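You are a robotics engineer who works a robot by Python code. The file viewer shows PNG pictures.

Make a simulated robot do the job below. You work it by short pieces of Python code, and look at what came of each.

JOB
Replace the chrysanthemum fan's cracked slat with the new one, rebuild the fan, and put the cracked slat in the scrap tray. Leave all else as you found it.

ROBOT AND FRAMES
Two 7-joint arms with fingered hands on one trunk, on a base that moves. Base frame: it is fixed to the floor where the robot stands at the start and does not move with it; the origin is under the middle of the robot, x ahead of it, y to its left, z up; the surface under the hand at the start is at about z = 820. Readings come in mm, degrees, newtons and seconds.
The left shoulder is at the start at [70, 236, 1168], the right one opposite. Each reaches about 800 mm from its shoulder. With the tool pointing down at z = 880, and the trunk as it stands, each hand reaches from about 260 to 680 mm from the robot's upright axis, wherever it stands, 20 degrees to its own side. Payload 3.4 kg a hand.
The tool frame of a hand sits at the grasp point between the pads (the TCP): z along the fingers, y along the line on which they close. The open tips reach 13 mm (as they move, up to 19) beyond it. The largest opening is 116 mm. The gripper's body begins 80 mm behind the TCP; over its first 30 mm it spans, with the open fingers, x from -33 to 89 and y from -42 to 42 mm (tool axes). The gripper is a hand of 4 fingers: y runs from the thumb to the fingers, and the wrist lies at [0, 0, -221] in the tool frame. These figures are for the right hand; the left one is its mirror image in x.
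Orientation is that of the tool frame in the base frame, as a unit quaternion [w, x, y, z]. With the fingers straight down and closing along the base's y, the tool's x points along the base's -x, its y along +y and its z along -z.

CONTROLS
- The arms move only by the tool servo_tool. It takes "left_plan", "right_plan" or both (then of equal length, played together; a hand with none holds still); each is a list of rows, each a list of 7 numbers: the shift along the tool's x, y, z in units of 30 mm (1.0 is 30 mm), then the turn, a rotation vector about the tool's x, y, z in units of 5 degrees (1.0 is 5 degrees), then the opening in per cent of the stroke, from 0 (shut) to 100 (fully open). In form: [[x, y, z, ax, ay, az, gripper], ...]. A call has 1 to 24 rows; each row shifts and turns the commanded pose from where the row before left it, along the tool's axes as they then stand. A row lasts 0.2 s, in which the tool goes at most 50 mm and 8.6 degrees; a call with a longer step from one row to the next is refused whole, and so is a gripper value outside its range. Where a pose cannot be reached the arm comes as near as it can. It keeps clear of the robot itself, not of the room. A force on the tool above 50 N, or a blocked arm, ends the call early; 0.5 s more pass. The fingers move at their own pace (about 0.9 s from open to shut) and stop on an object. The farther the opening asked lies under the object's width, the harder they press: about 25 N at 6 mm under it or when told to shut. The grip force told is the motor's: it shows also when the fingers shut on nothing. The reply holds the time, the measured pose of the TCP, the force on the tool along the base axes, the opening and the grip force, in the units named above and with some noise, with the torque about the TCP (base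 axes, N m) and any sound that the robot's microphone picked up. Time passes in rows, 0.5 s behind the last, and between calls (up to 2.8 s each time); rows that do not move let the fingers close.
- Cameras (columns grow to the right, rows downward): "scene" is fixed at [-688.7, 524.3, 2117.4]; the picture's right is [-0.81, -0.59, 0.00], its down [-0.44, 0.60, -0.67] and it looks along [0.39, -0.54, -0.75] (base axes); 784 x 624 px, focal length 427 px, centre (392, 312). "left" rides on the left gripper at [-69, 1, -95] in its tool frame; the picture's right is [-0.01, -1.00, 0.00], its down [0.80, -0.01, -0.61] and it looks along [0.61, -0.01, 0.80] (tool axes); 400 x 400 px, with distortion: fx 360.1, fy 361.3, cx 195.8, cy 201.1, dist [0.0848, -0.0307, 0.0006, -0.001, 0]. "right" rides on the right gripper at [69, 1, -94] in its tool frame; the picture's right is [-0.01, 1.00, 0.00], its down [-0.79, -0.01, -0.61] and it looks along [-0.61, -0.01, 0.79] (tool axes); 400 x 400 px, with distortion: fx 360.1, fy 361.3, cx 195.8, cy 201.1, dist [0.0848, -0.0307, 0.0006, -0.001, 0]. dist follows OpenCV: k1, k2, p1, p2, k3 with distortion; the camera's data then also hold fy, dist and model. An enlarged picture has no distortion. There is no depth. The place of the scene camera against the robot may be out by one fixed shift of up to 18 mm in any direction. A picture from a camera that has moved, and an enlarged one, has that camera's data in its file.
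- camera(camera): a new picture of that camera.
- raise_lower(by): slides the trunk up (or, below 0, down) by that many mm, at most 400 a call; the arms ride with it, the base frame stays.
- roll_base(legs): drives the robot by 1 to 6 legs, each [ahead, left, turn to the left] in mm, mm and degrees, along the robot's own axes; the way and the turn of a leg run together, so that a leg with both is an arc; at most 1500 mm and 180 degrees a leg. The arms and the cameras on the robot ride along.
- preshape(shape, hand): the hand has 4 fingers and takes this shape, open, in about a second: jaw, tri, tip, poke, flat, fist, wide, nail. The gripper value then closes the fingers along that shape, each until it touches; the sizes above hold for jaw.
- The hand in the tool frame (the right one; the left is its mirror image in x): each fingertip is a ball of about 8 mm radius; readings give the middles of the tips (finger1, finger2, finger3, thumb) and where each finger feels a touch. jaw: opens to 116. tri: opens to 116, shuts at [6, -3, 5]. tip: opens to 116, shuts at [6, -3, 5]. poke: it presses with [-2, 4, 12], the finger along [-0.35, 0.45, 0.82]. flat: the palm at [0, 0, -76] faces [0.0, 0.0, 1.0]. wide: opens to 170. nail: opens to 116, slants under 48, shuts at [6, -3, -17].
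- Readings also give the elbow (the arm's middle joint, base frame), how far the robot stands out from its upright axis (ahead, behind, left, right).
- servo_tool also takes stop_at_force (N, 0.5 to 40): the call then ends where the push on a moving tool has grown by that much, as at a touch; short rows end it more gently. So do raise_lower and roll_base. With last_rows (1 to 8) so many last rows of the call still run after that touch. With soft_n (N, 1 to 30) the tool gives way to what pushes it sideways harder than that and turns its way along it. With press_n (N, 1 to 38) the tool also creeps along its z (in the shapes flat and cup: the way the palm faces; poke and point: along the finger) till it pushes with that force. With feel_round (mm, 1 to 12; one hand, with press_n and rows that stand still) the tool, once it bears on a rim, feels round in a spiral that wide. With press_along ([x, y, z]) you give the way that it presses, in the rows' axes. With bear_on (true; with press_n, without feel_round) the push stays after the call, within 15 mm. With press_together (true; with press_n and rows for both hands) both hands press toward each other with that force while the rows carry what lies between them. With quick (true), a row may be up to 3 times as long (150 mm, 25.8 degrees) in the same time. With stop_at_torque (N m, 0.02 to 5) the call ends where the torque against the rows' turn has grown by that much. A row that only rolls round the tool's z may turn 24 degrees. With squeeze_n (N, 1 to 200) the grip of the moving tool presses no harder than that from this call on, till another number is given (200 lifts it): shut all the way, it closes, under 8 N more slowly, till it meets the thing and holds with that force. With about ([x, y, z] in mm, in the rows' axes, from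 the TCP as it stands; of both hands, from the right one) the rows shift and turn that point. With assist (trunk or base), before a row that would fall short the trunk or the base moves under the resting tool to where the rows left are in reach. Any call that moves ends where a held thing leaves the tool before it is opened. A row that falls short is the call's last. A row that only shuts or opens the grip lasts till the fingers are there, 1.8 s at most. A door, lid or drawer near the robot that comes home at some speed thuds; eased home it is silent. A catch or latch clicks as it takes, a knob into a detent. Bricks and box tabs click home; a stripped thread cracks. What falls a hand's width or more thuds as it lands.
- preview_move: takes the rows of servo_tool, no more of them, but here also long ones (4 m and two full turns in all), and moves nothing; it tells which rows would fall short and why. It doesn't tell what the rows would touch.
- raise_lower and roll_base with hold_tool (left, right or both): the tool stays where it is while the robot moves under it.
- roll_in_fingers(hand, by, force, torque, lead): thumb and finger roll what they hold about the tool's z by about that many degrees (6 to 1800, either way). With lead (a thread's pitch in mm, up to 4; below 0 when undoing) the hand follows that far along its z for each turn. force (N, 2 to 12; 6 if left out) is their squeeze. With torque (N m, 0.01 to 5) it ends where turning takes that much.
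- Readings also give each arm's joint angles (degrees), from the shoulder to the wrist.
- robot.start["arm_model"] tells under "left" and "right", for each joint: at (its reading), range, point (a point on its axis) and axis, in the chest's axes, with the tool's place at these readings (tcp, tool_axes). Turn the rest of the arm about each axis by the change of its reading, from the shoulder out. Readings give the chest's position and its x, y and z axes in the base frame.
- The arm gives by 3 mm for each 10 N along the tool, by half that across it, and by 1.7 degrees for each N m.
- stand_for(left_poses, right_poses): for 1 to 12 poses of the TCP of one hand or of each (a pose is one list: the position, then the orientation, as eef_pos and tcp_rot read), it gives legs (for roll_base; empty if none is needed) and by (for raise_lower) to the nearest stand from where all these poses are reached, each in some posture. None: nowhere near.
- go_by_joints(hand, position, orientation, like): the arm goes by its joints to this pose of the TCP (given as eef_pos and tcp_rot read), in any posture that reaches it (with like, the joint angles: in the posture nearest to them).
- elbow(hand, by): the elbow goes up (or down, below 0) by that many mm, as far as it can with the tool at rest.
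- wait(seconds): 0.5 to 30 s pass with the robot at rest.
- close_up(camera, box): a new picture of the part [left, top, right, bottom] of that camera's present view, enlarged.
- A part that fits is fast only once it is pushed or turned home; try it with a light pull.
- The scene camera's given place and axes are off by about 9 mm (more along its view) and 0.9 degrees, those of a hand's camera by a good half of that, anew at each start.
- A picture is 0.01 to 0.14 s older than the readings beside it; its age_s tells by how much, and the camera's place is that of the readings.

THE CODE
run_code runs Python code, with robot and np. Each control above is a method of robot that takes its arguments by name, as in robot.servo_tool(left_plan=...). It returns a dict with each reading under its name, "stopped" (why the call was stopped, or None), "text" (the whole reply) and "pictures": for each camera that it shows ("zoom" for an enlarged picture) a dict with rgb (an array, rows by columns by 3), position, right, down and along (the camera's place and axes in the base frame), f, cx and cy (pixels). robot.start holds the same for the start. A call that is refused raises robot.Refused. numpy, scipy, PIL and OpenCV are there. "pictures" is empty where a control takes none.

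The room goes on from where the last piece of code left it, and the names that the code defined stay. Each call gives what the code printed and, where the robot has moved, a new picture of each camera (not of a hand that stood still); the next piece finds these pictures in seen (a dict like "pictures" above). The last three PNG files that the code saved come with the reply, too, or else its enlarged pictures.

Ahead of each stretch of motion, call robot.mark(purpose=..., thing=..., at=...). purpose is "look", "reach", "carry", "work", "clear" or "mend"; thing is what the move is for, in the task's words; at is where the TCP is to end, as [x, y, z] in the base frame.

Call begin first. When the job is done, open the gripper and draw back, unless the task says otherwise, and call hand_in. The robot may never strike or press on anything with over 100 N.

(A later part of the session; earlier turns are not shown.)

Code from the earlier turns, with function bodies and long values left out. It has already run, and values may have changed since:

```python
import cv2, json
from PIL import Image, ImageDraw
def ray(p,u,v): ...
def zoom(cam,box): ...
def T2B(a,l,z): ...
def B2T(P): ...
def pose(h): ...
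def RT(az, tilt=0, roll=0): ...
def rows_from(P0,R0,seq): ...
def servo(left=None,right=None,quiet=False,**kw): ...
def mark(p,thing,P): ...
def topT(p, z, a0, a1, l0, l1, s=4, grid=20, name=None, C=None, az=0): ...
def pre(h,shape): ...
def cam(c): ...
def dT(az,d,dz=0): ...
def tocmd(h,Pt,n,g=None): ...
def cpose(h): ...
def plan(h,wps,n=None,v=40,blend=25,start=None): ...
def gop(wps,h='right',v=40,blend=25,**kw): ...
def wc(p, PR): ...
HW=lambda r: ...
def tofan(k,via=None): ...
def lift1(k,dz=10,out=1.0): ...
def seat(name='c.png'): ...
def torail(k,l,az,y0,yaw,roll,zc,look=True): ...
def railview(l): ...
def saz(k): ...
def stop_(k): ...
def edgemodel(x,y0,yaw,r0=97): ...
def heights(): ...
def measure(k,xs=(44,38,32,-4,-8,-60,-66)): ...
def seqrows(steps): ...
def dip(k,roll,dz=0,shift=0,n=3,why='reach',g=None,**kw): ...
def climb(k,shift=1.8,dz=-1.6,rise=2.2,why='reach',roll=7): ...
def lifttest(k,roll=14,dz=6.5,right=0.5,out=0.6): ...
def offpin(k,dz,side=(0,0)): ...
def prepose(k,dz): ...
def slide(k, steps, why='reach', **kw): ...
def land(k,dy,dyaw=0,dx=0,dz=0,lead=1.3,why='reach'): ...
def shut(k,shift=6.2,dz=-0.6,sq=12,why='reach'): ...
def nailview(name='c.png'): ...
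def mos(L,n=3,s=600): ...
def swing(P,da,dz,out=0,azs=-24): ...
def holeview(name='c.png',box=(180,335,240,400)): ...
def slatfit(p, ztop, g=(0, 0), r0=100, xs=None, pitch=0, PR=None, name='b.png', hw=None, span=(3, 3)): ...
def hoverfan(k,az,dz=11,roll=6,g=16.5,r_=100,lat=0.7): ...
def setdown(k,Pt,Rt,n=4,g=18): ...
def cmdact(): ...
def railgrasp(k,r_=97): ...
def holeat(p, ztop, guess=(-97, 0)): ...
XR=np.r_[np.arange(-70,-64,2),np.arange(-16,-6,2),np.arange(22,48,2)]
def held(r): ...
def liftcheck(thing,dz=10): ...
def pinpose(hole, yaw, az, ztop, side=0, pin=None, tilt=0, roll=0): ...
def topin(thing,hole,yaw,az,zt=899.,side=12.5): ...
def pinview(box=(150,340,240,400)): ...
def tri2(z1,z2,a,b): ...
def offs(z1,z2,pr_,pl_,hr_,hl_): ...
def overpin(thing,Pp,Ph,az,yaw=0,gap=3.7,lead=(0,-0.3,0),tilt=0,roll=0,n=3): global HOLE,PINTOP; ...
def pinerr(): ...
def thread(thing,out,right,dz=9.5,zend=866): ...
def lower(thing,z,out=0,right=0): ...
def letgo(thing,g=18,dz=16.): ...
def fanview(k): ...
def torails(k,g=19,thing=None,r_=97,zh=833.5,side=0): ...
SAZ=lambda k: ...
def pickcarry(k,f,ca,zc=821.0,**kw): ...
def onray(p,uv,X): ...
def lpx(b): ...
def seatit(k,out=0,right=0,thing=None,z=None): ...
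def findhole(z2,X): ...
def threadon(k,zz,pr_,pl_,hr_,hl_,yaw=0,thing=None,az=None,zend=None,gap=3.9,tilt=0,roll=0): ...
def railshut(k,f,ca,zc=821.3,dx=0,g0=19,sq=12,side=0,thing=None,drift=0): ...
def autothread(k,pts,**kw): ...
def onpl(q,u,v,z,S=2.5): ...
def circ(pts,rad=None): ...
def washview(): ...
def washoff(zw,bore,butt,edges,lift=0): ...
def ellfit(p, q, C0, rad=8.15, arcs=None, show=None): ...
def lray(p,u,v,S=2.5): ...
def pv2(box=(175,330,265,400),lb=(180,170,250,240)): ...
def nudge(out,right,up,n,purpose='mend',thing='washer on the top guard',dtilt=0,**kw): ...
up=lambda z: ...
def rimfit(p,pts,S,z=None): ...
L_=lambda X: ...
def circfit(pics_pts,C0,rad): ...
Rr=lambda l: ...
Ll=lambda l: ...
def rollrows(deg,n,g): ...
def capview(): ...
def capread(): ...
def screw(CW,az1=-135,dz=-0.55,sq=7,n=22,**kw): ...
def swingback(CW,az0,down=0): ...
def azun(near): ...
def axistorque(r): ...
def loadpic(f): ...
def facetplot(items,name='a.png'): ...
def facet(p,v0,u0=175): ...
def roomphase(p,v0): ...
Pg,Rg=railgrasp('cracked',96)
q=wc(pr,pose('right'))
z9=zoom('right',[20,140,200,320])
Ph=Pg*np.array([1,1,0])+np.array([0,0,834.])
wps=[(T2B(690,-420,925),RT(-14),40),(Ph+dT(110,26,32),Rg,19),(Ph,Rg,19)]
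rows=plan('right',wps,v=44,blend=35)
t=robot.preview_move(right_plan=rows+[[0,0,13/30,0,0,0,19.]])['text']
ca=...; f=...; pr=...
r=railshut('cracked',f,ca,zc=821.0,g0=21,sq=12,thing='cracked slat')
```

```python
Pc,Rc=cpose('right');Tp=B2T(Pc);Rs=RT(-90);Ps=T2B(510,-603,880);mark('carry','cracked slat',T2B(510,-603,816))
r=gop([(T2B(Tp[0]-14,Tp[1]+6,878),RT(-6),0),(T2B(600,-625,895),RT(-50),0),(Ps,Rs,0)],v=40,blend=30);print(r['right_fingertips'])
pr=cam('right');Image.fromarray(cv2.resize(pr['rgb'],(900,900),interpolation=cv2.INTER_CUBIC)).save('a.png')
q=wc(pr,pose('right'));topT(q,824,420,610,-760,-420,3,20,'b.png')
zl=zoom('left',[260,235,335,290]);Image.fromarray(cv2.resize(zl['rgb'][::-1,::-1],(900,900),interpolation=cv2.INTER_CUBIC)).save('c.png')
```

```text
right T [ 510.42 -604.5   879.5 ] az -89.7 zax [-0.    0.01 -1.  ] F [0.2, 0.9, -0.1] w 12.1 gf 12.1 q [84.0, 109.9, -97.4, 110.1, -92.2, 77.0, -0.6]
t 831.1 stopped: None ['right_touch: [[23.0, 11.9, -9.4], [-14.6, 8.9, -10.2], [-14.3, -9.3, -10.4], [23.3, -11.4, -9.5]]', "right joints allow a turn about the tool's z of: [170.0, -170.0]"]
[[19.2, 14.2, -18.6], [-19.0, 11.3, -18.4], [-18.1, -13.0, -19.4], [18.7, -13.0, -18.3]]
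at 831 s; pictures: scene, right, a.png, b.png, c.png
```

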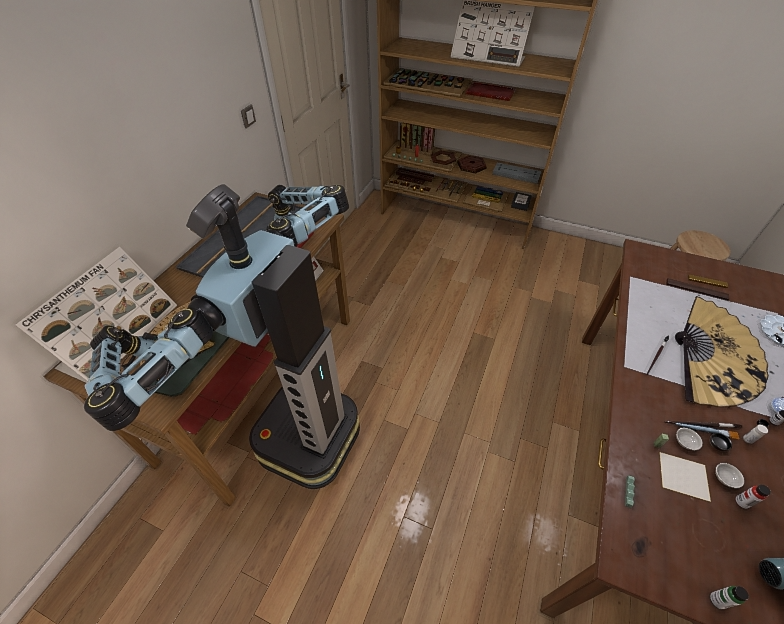

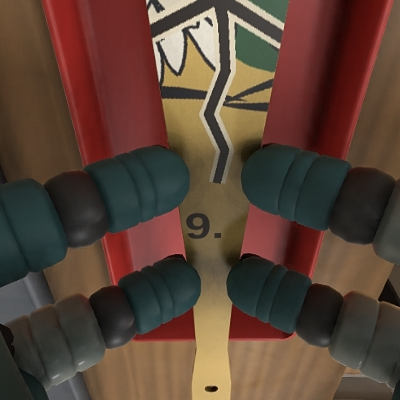

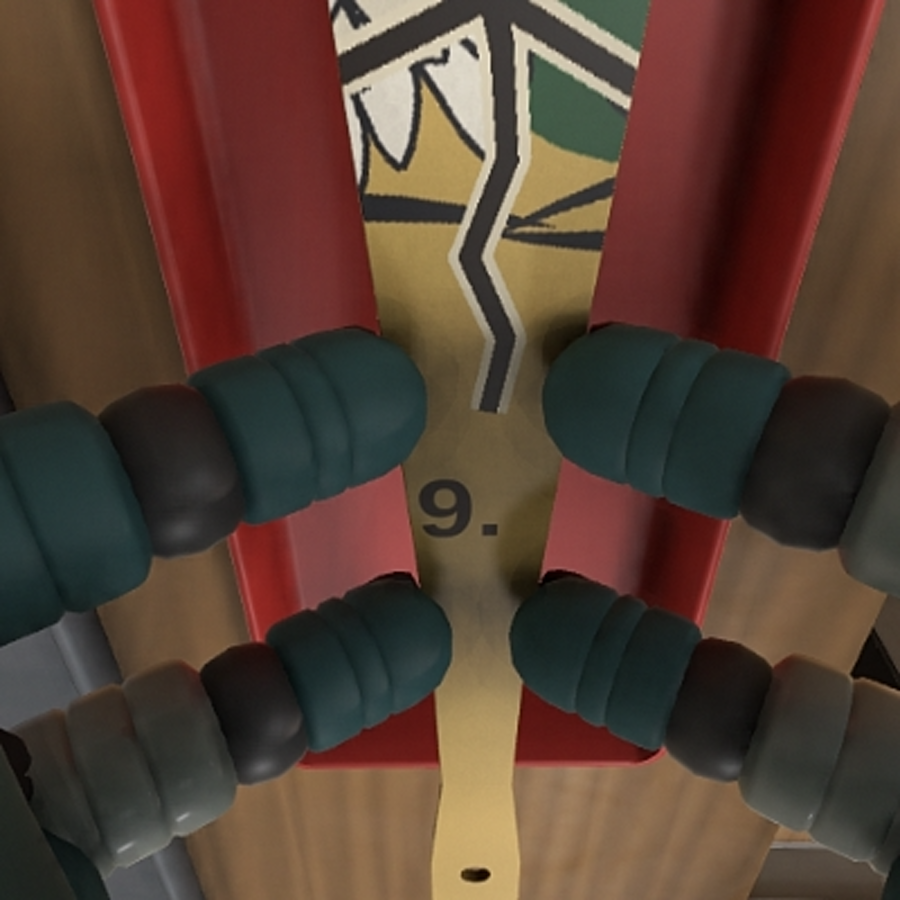

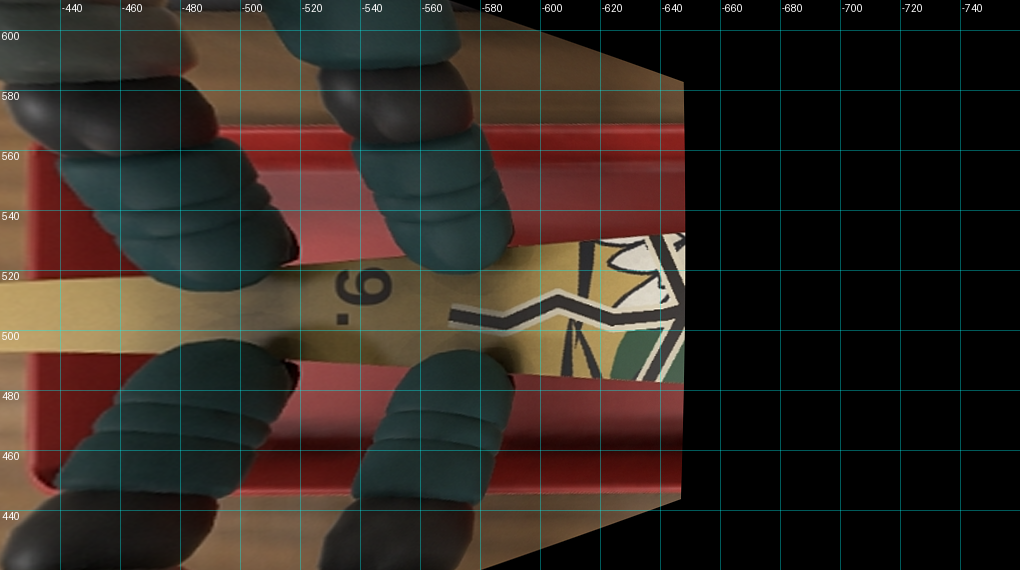

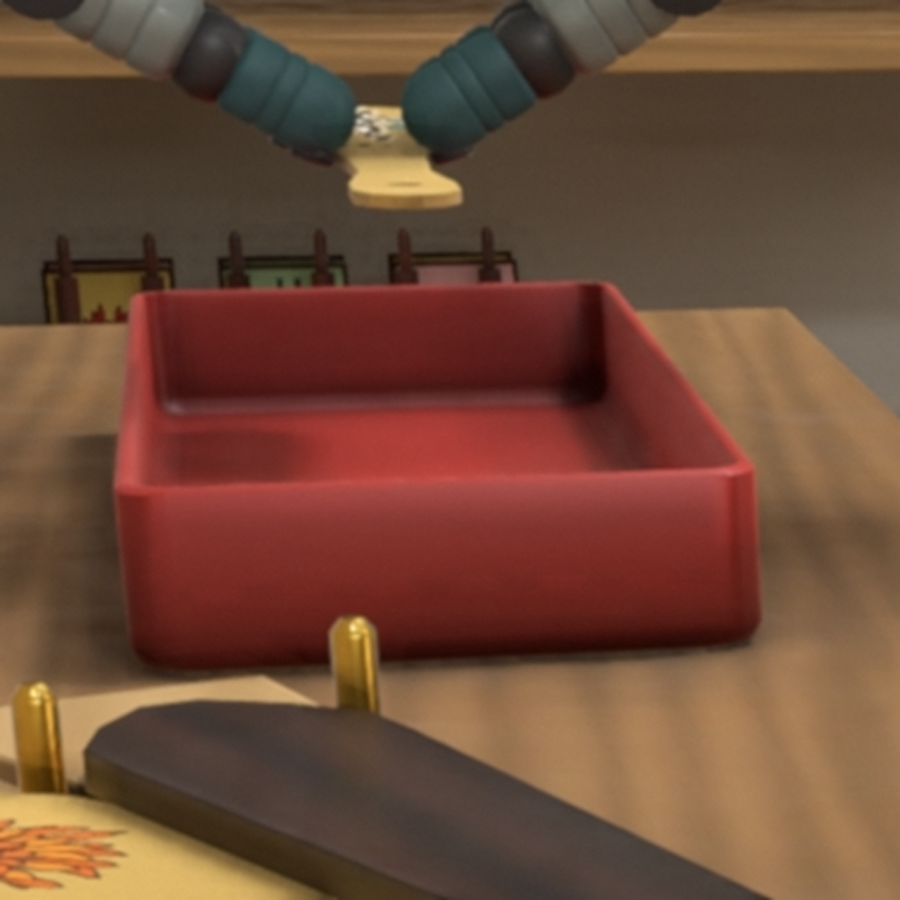

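```python
def lr(u,v): return ray(zl,(900-u)/2.25-.5,(900-v)/2.25-.5)
def lpt(u,v,l):
    o,d=lr(u,v);s=(l-B2T(o)[1])/B2T(d)[1];return B2T(o+s*d)
print('near top corners',lpt(115,490,-473),lpt(753,468,-473),'bottom',lpt(450,657,-473),'top',lpt(440,479,-473))
for l in(-700,-715,-730,-745): a,b=lpt(130,294,l),lpt(613,285,l);print(l,a,b,'w',round(a[0]-b[0],1),'floor',lpt(380,405,l+3))
for z in(848,850,853):
    print(z,[B2T((lambda o,d:o+d*(z-o[2])/d[2])(*ray(q,u/2.25-.5,v/2.25-.5))) for u,v in[(93,5),(886,5),(380,768),(580,767)]])
print('butt',lpt(405,205,-486.5));print('slat length data',[ (r_,float(HW(r_))) for r_ in(180,190,200,205,210)])
zs=zoom('scene',[255,195,335,275]);Image.fromarray(cv2.resize(zs['rgb'],(900,int(900*zs['rgb'].shape[0]/zs['rgb'].shape[1])),interpolation=cv2.INTER_CUBIC)).save('a.png')
```

```text
near top corners [ 557.08 -473.    849.16] [ 459.03 -473.    848.61] bottom [ 508.82 -473.    820.19] top [ 508.13 -473.    848.86]
-700 [ 558.42 -700.    852.53] [ 462.96 -700.    851.63] w 95.5 floor [ 511.74 -697.    828.91]
-715 [ 558.85 -715.    850.77] [ 461.88 -715.    849.86] w 97.0 floor [ 511.43 -712.    826.77]
-730 [ 559.28 -730.    849.01] [ 460.81 -730.    848.08] w 98.5 floor [ 511.13 -727.    824.63]
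-745 [ 559.71 -745.    847.25] [ 459.73 -745.    846.31] w 100.0 floor [ 510.82 -742.    822.49]
848 [array([ 560.15, -651.73,  848.  ]), array([ 457.21, -650.83,  848.  ]), array([ 532.63, -469.76,  848.  ]), array([ 478.62, -469.23,  848.  ])]
850 [array([ 559.42, -652.09,  850.  ]), array([ 458.18, -651.2 ,  850.  ]), array([ 532.36, -473.12,  850.  ]), array([ 479.24, -472.6 ,  850.  ])]
853 [array([ 558.33, -652.63,  853.  ]), array([ 459.64, -651.76,  853.  ]), array([ 531.95, -478.16,  853.  ]), array([ 480.17, -477.65,  853.  ])]
butt [ 509.66 -486.5   890.32]
slat length data [(180, 15.5), (190, 15.5), (200, 15.5), (205, 15.5), (210, 15.5)]
at 831 s; pictures: a.png
```

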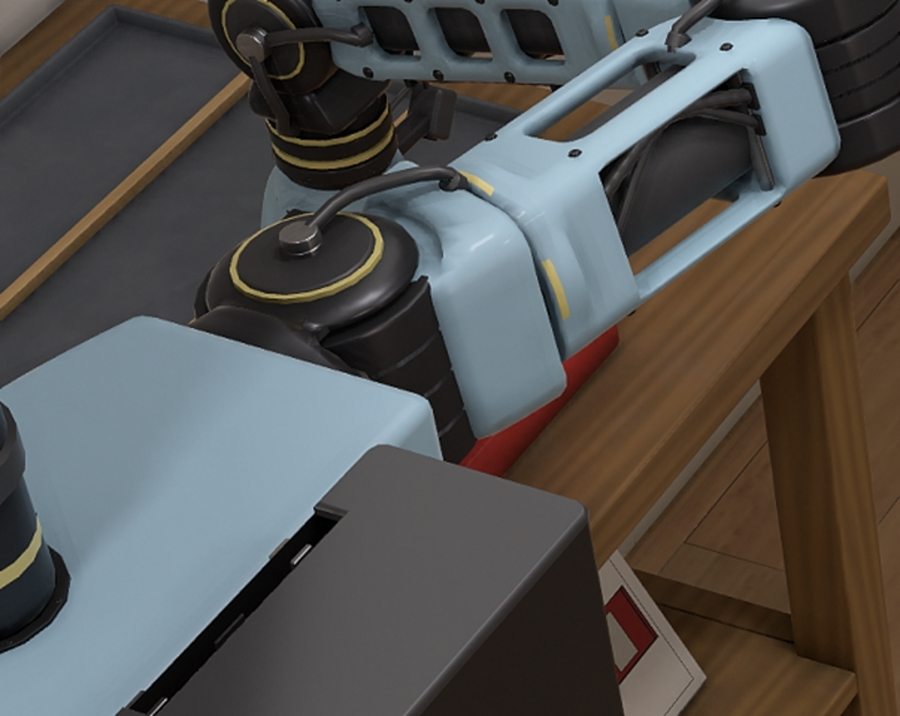

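```python
Pc,Rc=cpose('right');P=pose('right')[0];Pt=Pc+T2B(508.6,-602.3,822.0)-P;Rt=RT(-90.0);mark('carry','cracked slat',Pt)
r=servo(right=plan('right',[(Pt+np.array([0,0,26.]),Rt,0)],n=4))
r=servo(right=tocmd('right',Pt,6),stop_at_force=2.5);print(r['right_fingertips'])
zl=zoom('left',[260,235,335,290]);Image.fromarray(cv2.resize(zl['rgb'][::-1,::-1],(900,900),interpolation=cv2.INTER_CUBIC)).save('c.png')
```

```text
right T [ 508.53 -602.44  847.9 ] az -90.1 zax [ 0. -0. -1.] F [-0.1, -0.3, -0.6] w 12.1 gf 11.5 q [81.3, 108.5, -101.0, 109.5, -94.2, 70.8, 1.0]
t 832.6 stopped: None ['right_touch: [[23.0, 11.1, -8.9], [-13.7, 9.0, -9.9], [-13.6, -9.0, -9.7], [22.3, -10.9, -8.6]]', "right joints allow a turn about the tool's z of: [170.0, -170.0]"]
right T [ 507.49 -601.59  823.6 ] az -90.1 zax [ 0. -0. -1.] F [-0.8, 0.2, -0.1] w 12.1 gf 11.9 q [79.3, 106.4, -103.9, 107.8, -95.1, 66.0, 1.8]
t 834.3 stopped: None ['right_touch: [[22.8, 10.3, -8.8], [-14.2, 8.6, -10.2], [-13.7, -9.1, -10.2], [22.4, -10.7, -9.0]]', "right joints allow a turn about the tool's z of: [170.0, -170.0]"]
[[19.2, 14.2, -18.6], [-19.0, 11.3, -18.4], [-18.1, -13.0, -19.4], [18.7, -13.0, -18.3]]
at 834 s; pictures: scene, right, c.png
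```

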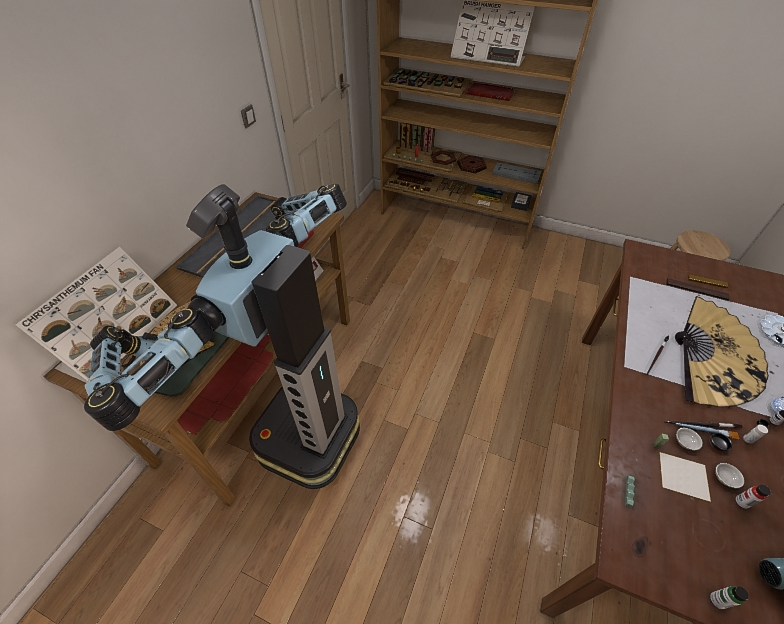

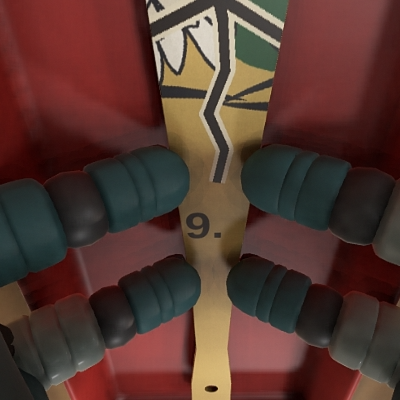

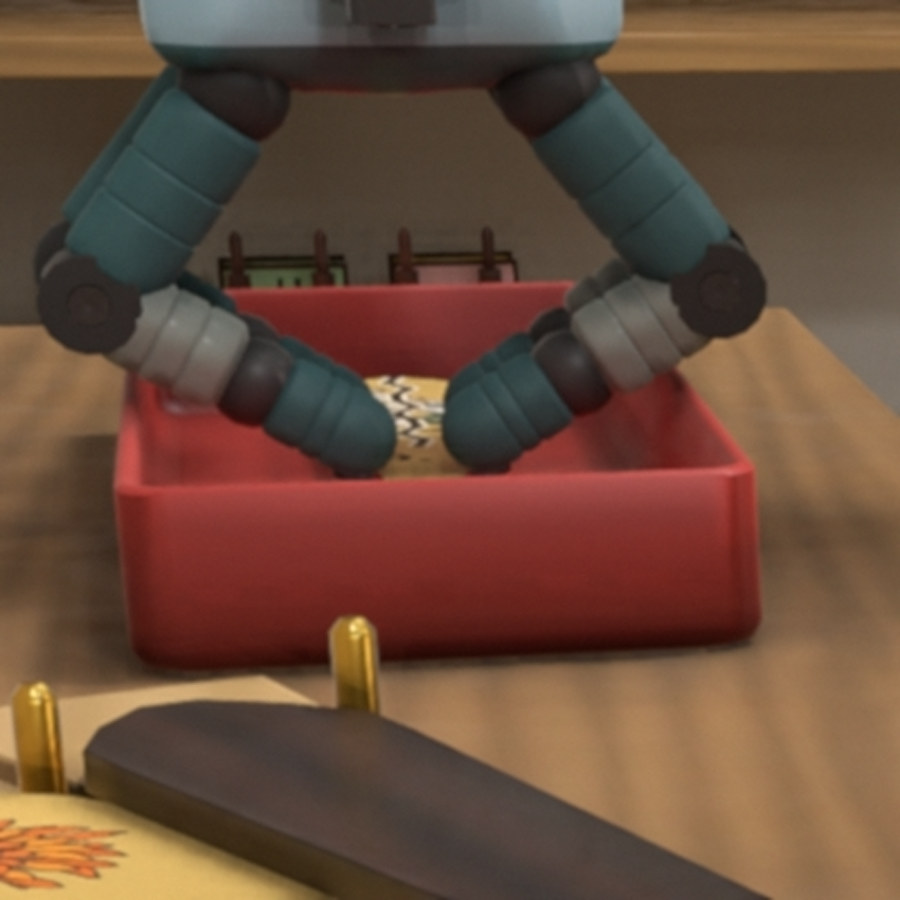

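```python
Pc,Rc=cpose('right');P0=Pc+T2B(-0.8,0,-2.2);up=lambda z:P0+np.array([0,0,z]);mark('clear','cracked slat',up(45.))
r=servo(right=rows_from(Pc,Rc,[(P0,Rc,0),(P0,Rc,10),(up(1.),Rc,17),(up(2.8),Rc,21),(up(4.),Rc,22),(up(12.),Rc,23),(up(28.),Rc,26),(up(45.),Rc,30)]));print(r['right_fingertips'])
zl=zoom('left',[260,235,335,290]);Image.fromarray(cv2.resize(zl['rgb'][::-1,::-1],(900,900),interpolation=cv2.INTER_CUBIC)).save('c.png')
```

```text
right T [ 507.33 -601.86  867.2 ] az -90.1 zax [ 0. -0. -1.] F [-0.1, 0.3, -0.1] w 33.5 gf 0.0 q [83.8, 110.0, -99.9, 110.9, -94.0, 74.4, 0.8]
t 836.9 stopped: None ["right joints allow a turn about the tool's z of: [170.0, -170.0]"]
[[19.8, 24.7, -17.9], [-17.9, 25.2, -17.2], [-19.7, -24.8, -17.4], [18.9, -24.3, -16.8]]
at 837 s; pictures: scene, right, c.png
```

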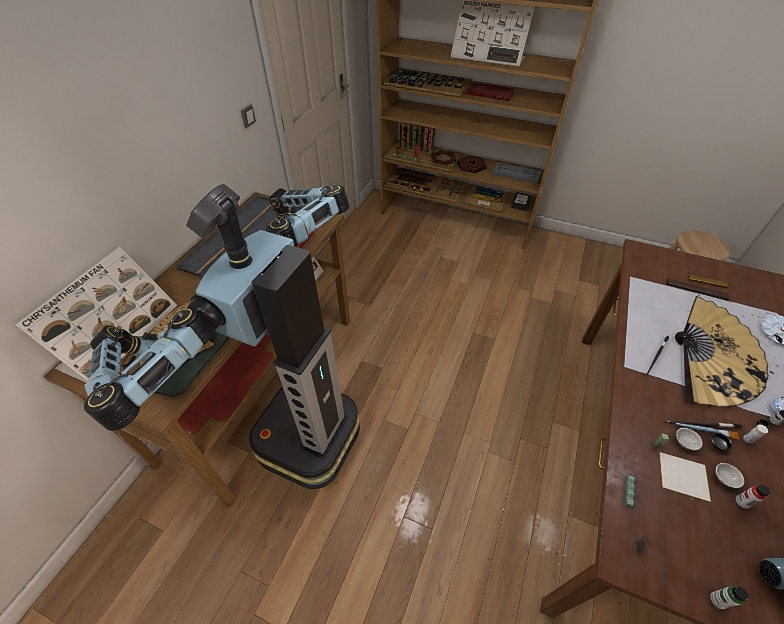

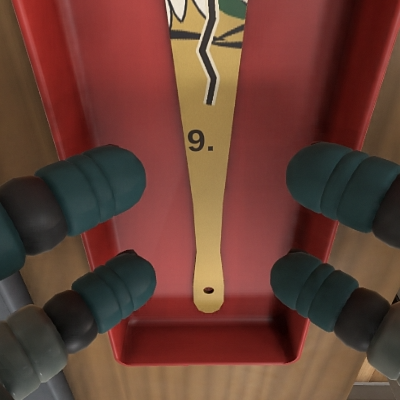

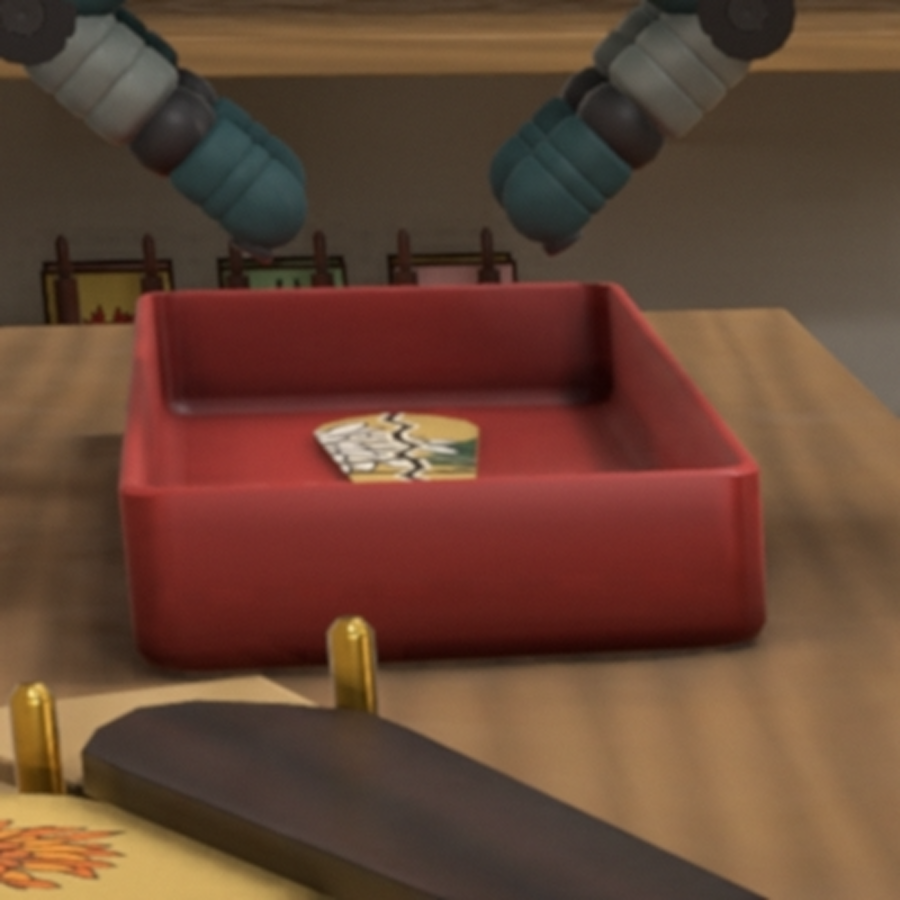

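```python
PL,RL=cpose('left');Pr_,Rr_=cpose('right')
tl=(T2B(560,290,1030),RT(-108,25),100);tr=(T2B(530,-600,1010),Rr_,100)
n=9;rl=plan('left',[(PL+T2B(12,25,45),RL,100),tl],n=n,blend=25);rr=plan('right',[(Pr_+np.array([0,0,45.]),Rr_,45),tr],n=n,blend=25)
t=robot.preview_move(left_plan=rl,right_plan=rr)['text'];print(t[:300])
if 'short' not in t:
    mark('clear','fan and scrap tray',tr[0]);r=servo(left=rl,right=rr)
pl=cam('left');Image.fromarray(cv2.resize(pl['rgb'][::-1,::-1],(1000,1000),interpolation=cv2.INTER_CUBIC)).save('a.png')
s0=robot.start['pictures']['scene']['rgb'];s1=cam('scene')['rgb']
Image.fromarray(np.hstack([cv2.resize(s[170:470,0:360],(900,750),interpolation=cv2.INTER_CUBIC) for s in(s0,s1)])).save('b.png')
```

```text
every row is in reach
left fingertips at the last pose, as now bent (base frame): [[418.0, 426.0, 1017.0], [415.0, 392.0, 1034.0], [547.0, 380.0, 1033.0], [550.0, 413.0, 1018.0]]
right fingertips at the last pose, as now bent (base frame): [[628.0, -494.0, 1028.0], [620.0, -457.0, 1027.0], [668.0, -
left T [ 559.81  289.86 1029.  ] az -107.8 zax [-0.03 -0.43 -0.9 ] F [-0.2, -0.4, 0.3] w 115.6 gf 0.1 q [82.9, 95.2, -72.5, 110.7, -60.1, 98.9, 2.9]
right T [ 530.36 -598.3  1010.9 ] az -90.1 zax [ 0. -0. -1.] F [0.1, 0.5, -0.1] w 116.1 gf 0.1 q [90.5, 106.2, -79.0, 108.3, -86.8, 100.8, 2.0]
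t 839.9 stopped: None ["left joints allow a turn about the tool's z of: [170.0, -170.0]", "right joints allow a turn about the tool's z of: [170.0, -170.0]"]
at 840 s; pictures: scene, right, left, a.png, b.png
```

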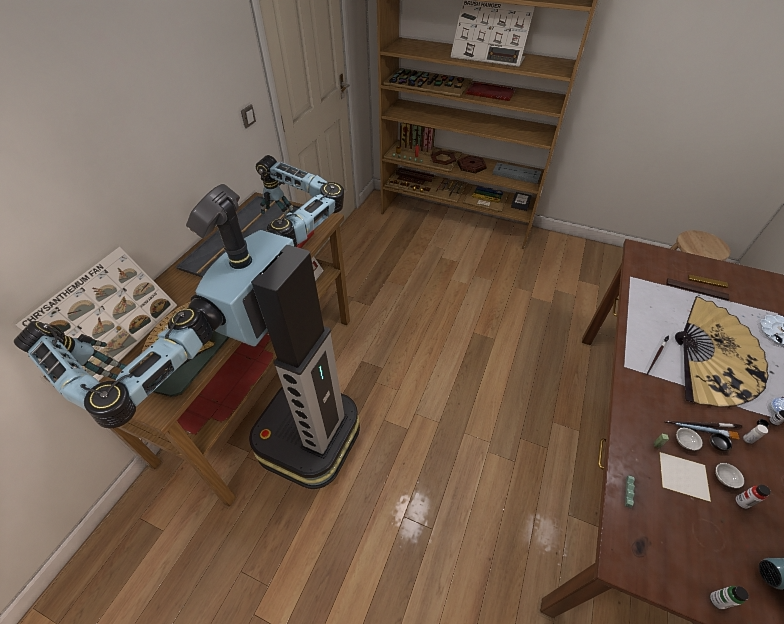

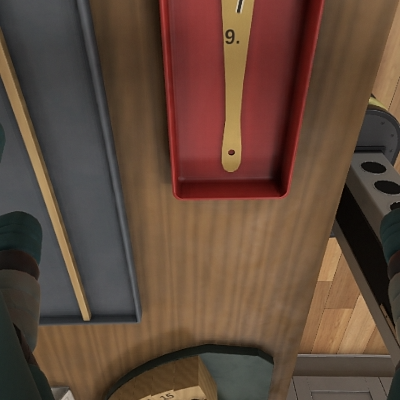

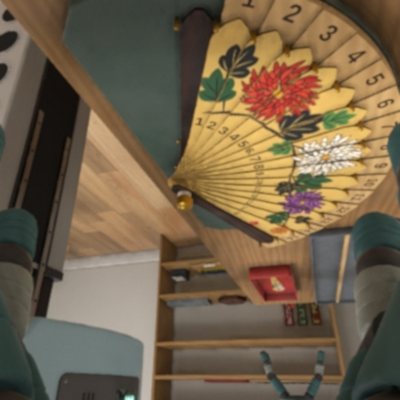

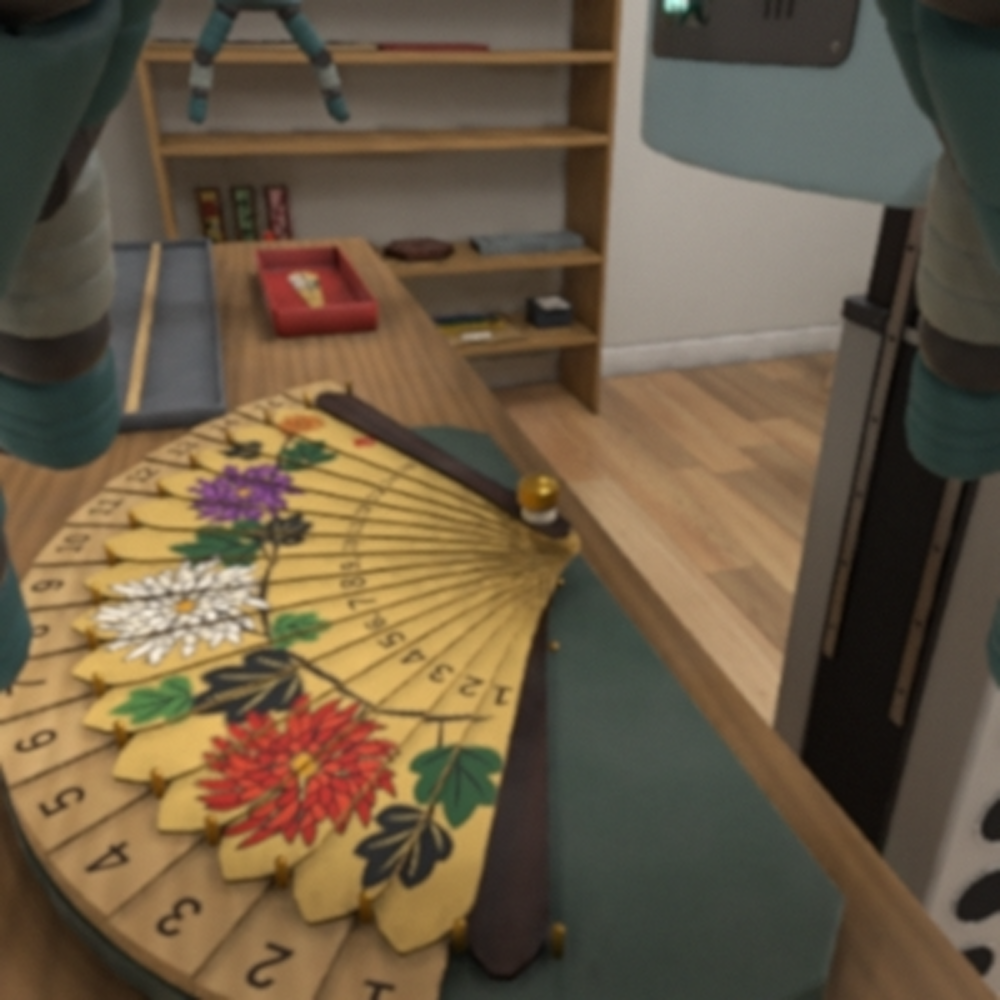

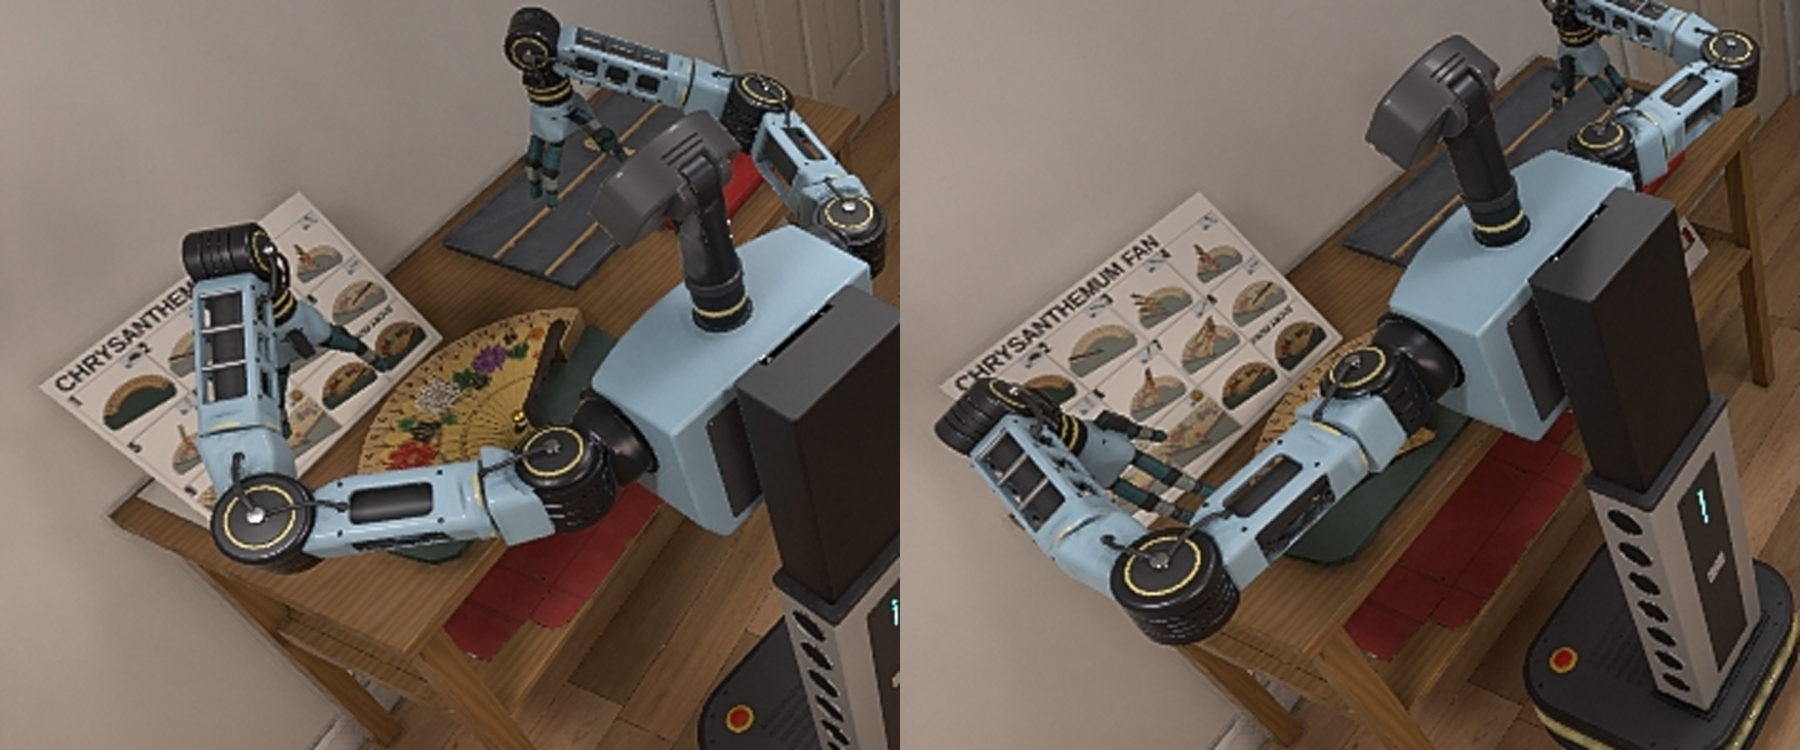

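```python
za=zoom('left',[140,120,240,220]);zb=zoom('left',[170,0,400,250])
Image.fromarray(cv2.resize(za['rgb'][::-1,::-1],(900,900),interpolation=cv2.INTER_CUBIC)).save('a.png');Image.fromarray(cv2.resize(zb['rgb'][::-1,::-1],(1000,1000),interpolation=cv2.INTER_CUBIC)).save('b.png')
```

```text
at 840 s; pictures: a.png, b.png
```

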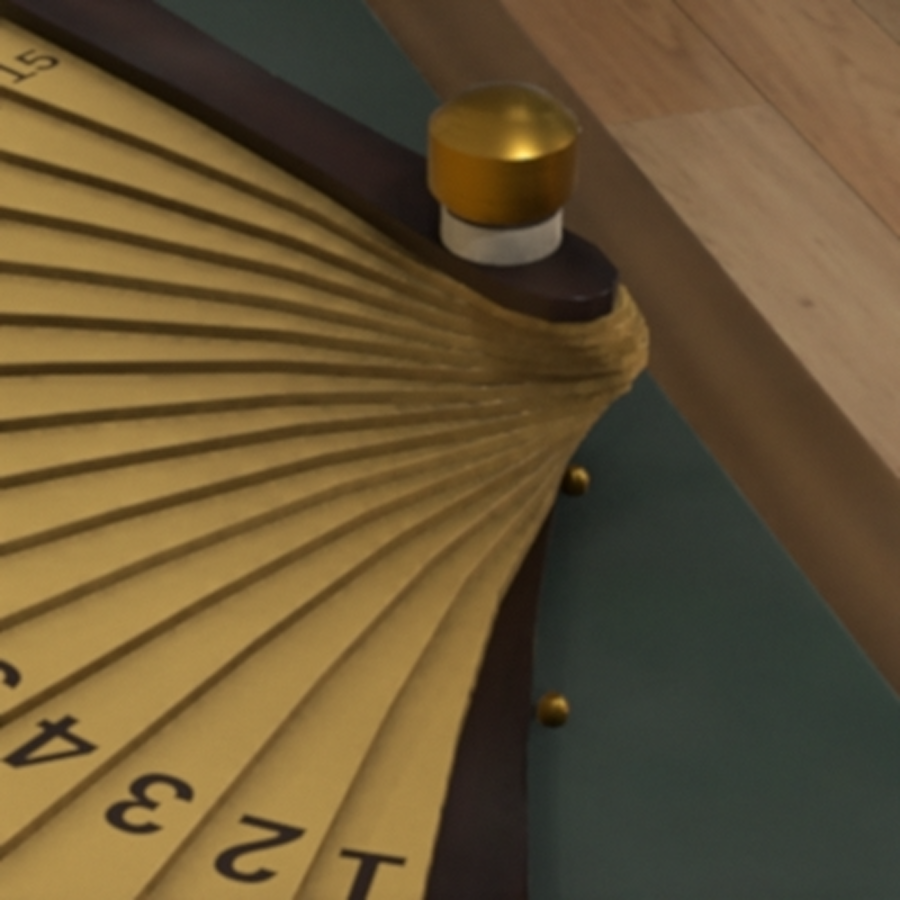

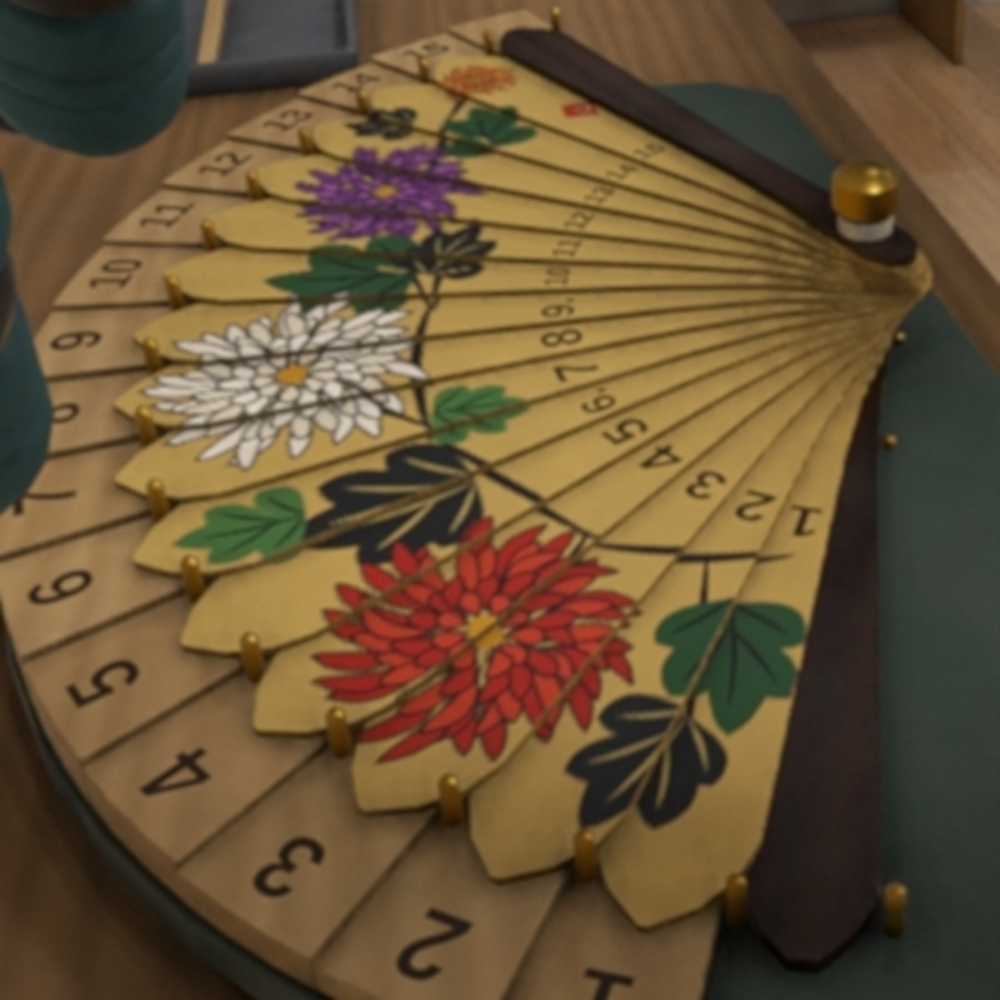

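Request:
hand_in()

```text
Handed in.
```

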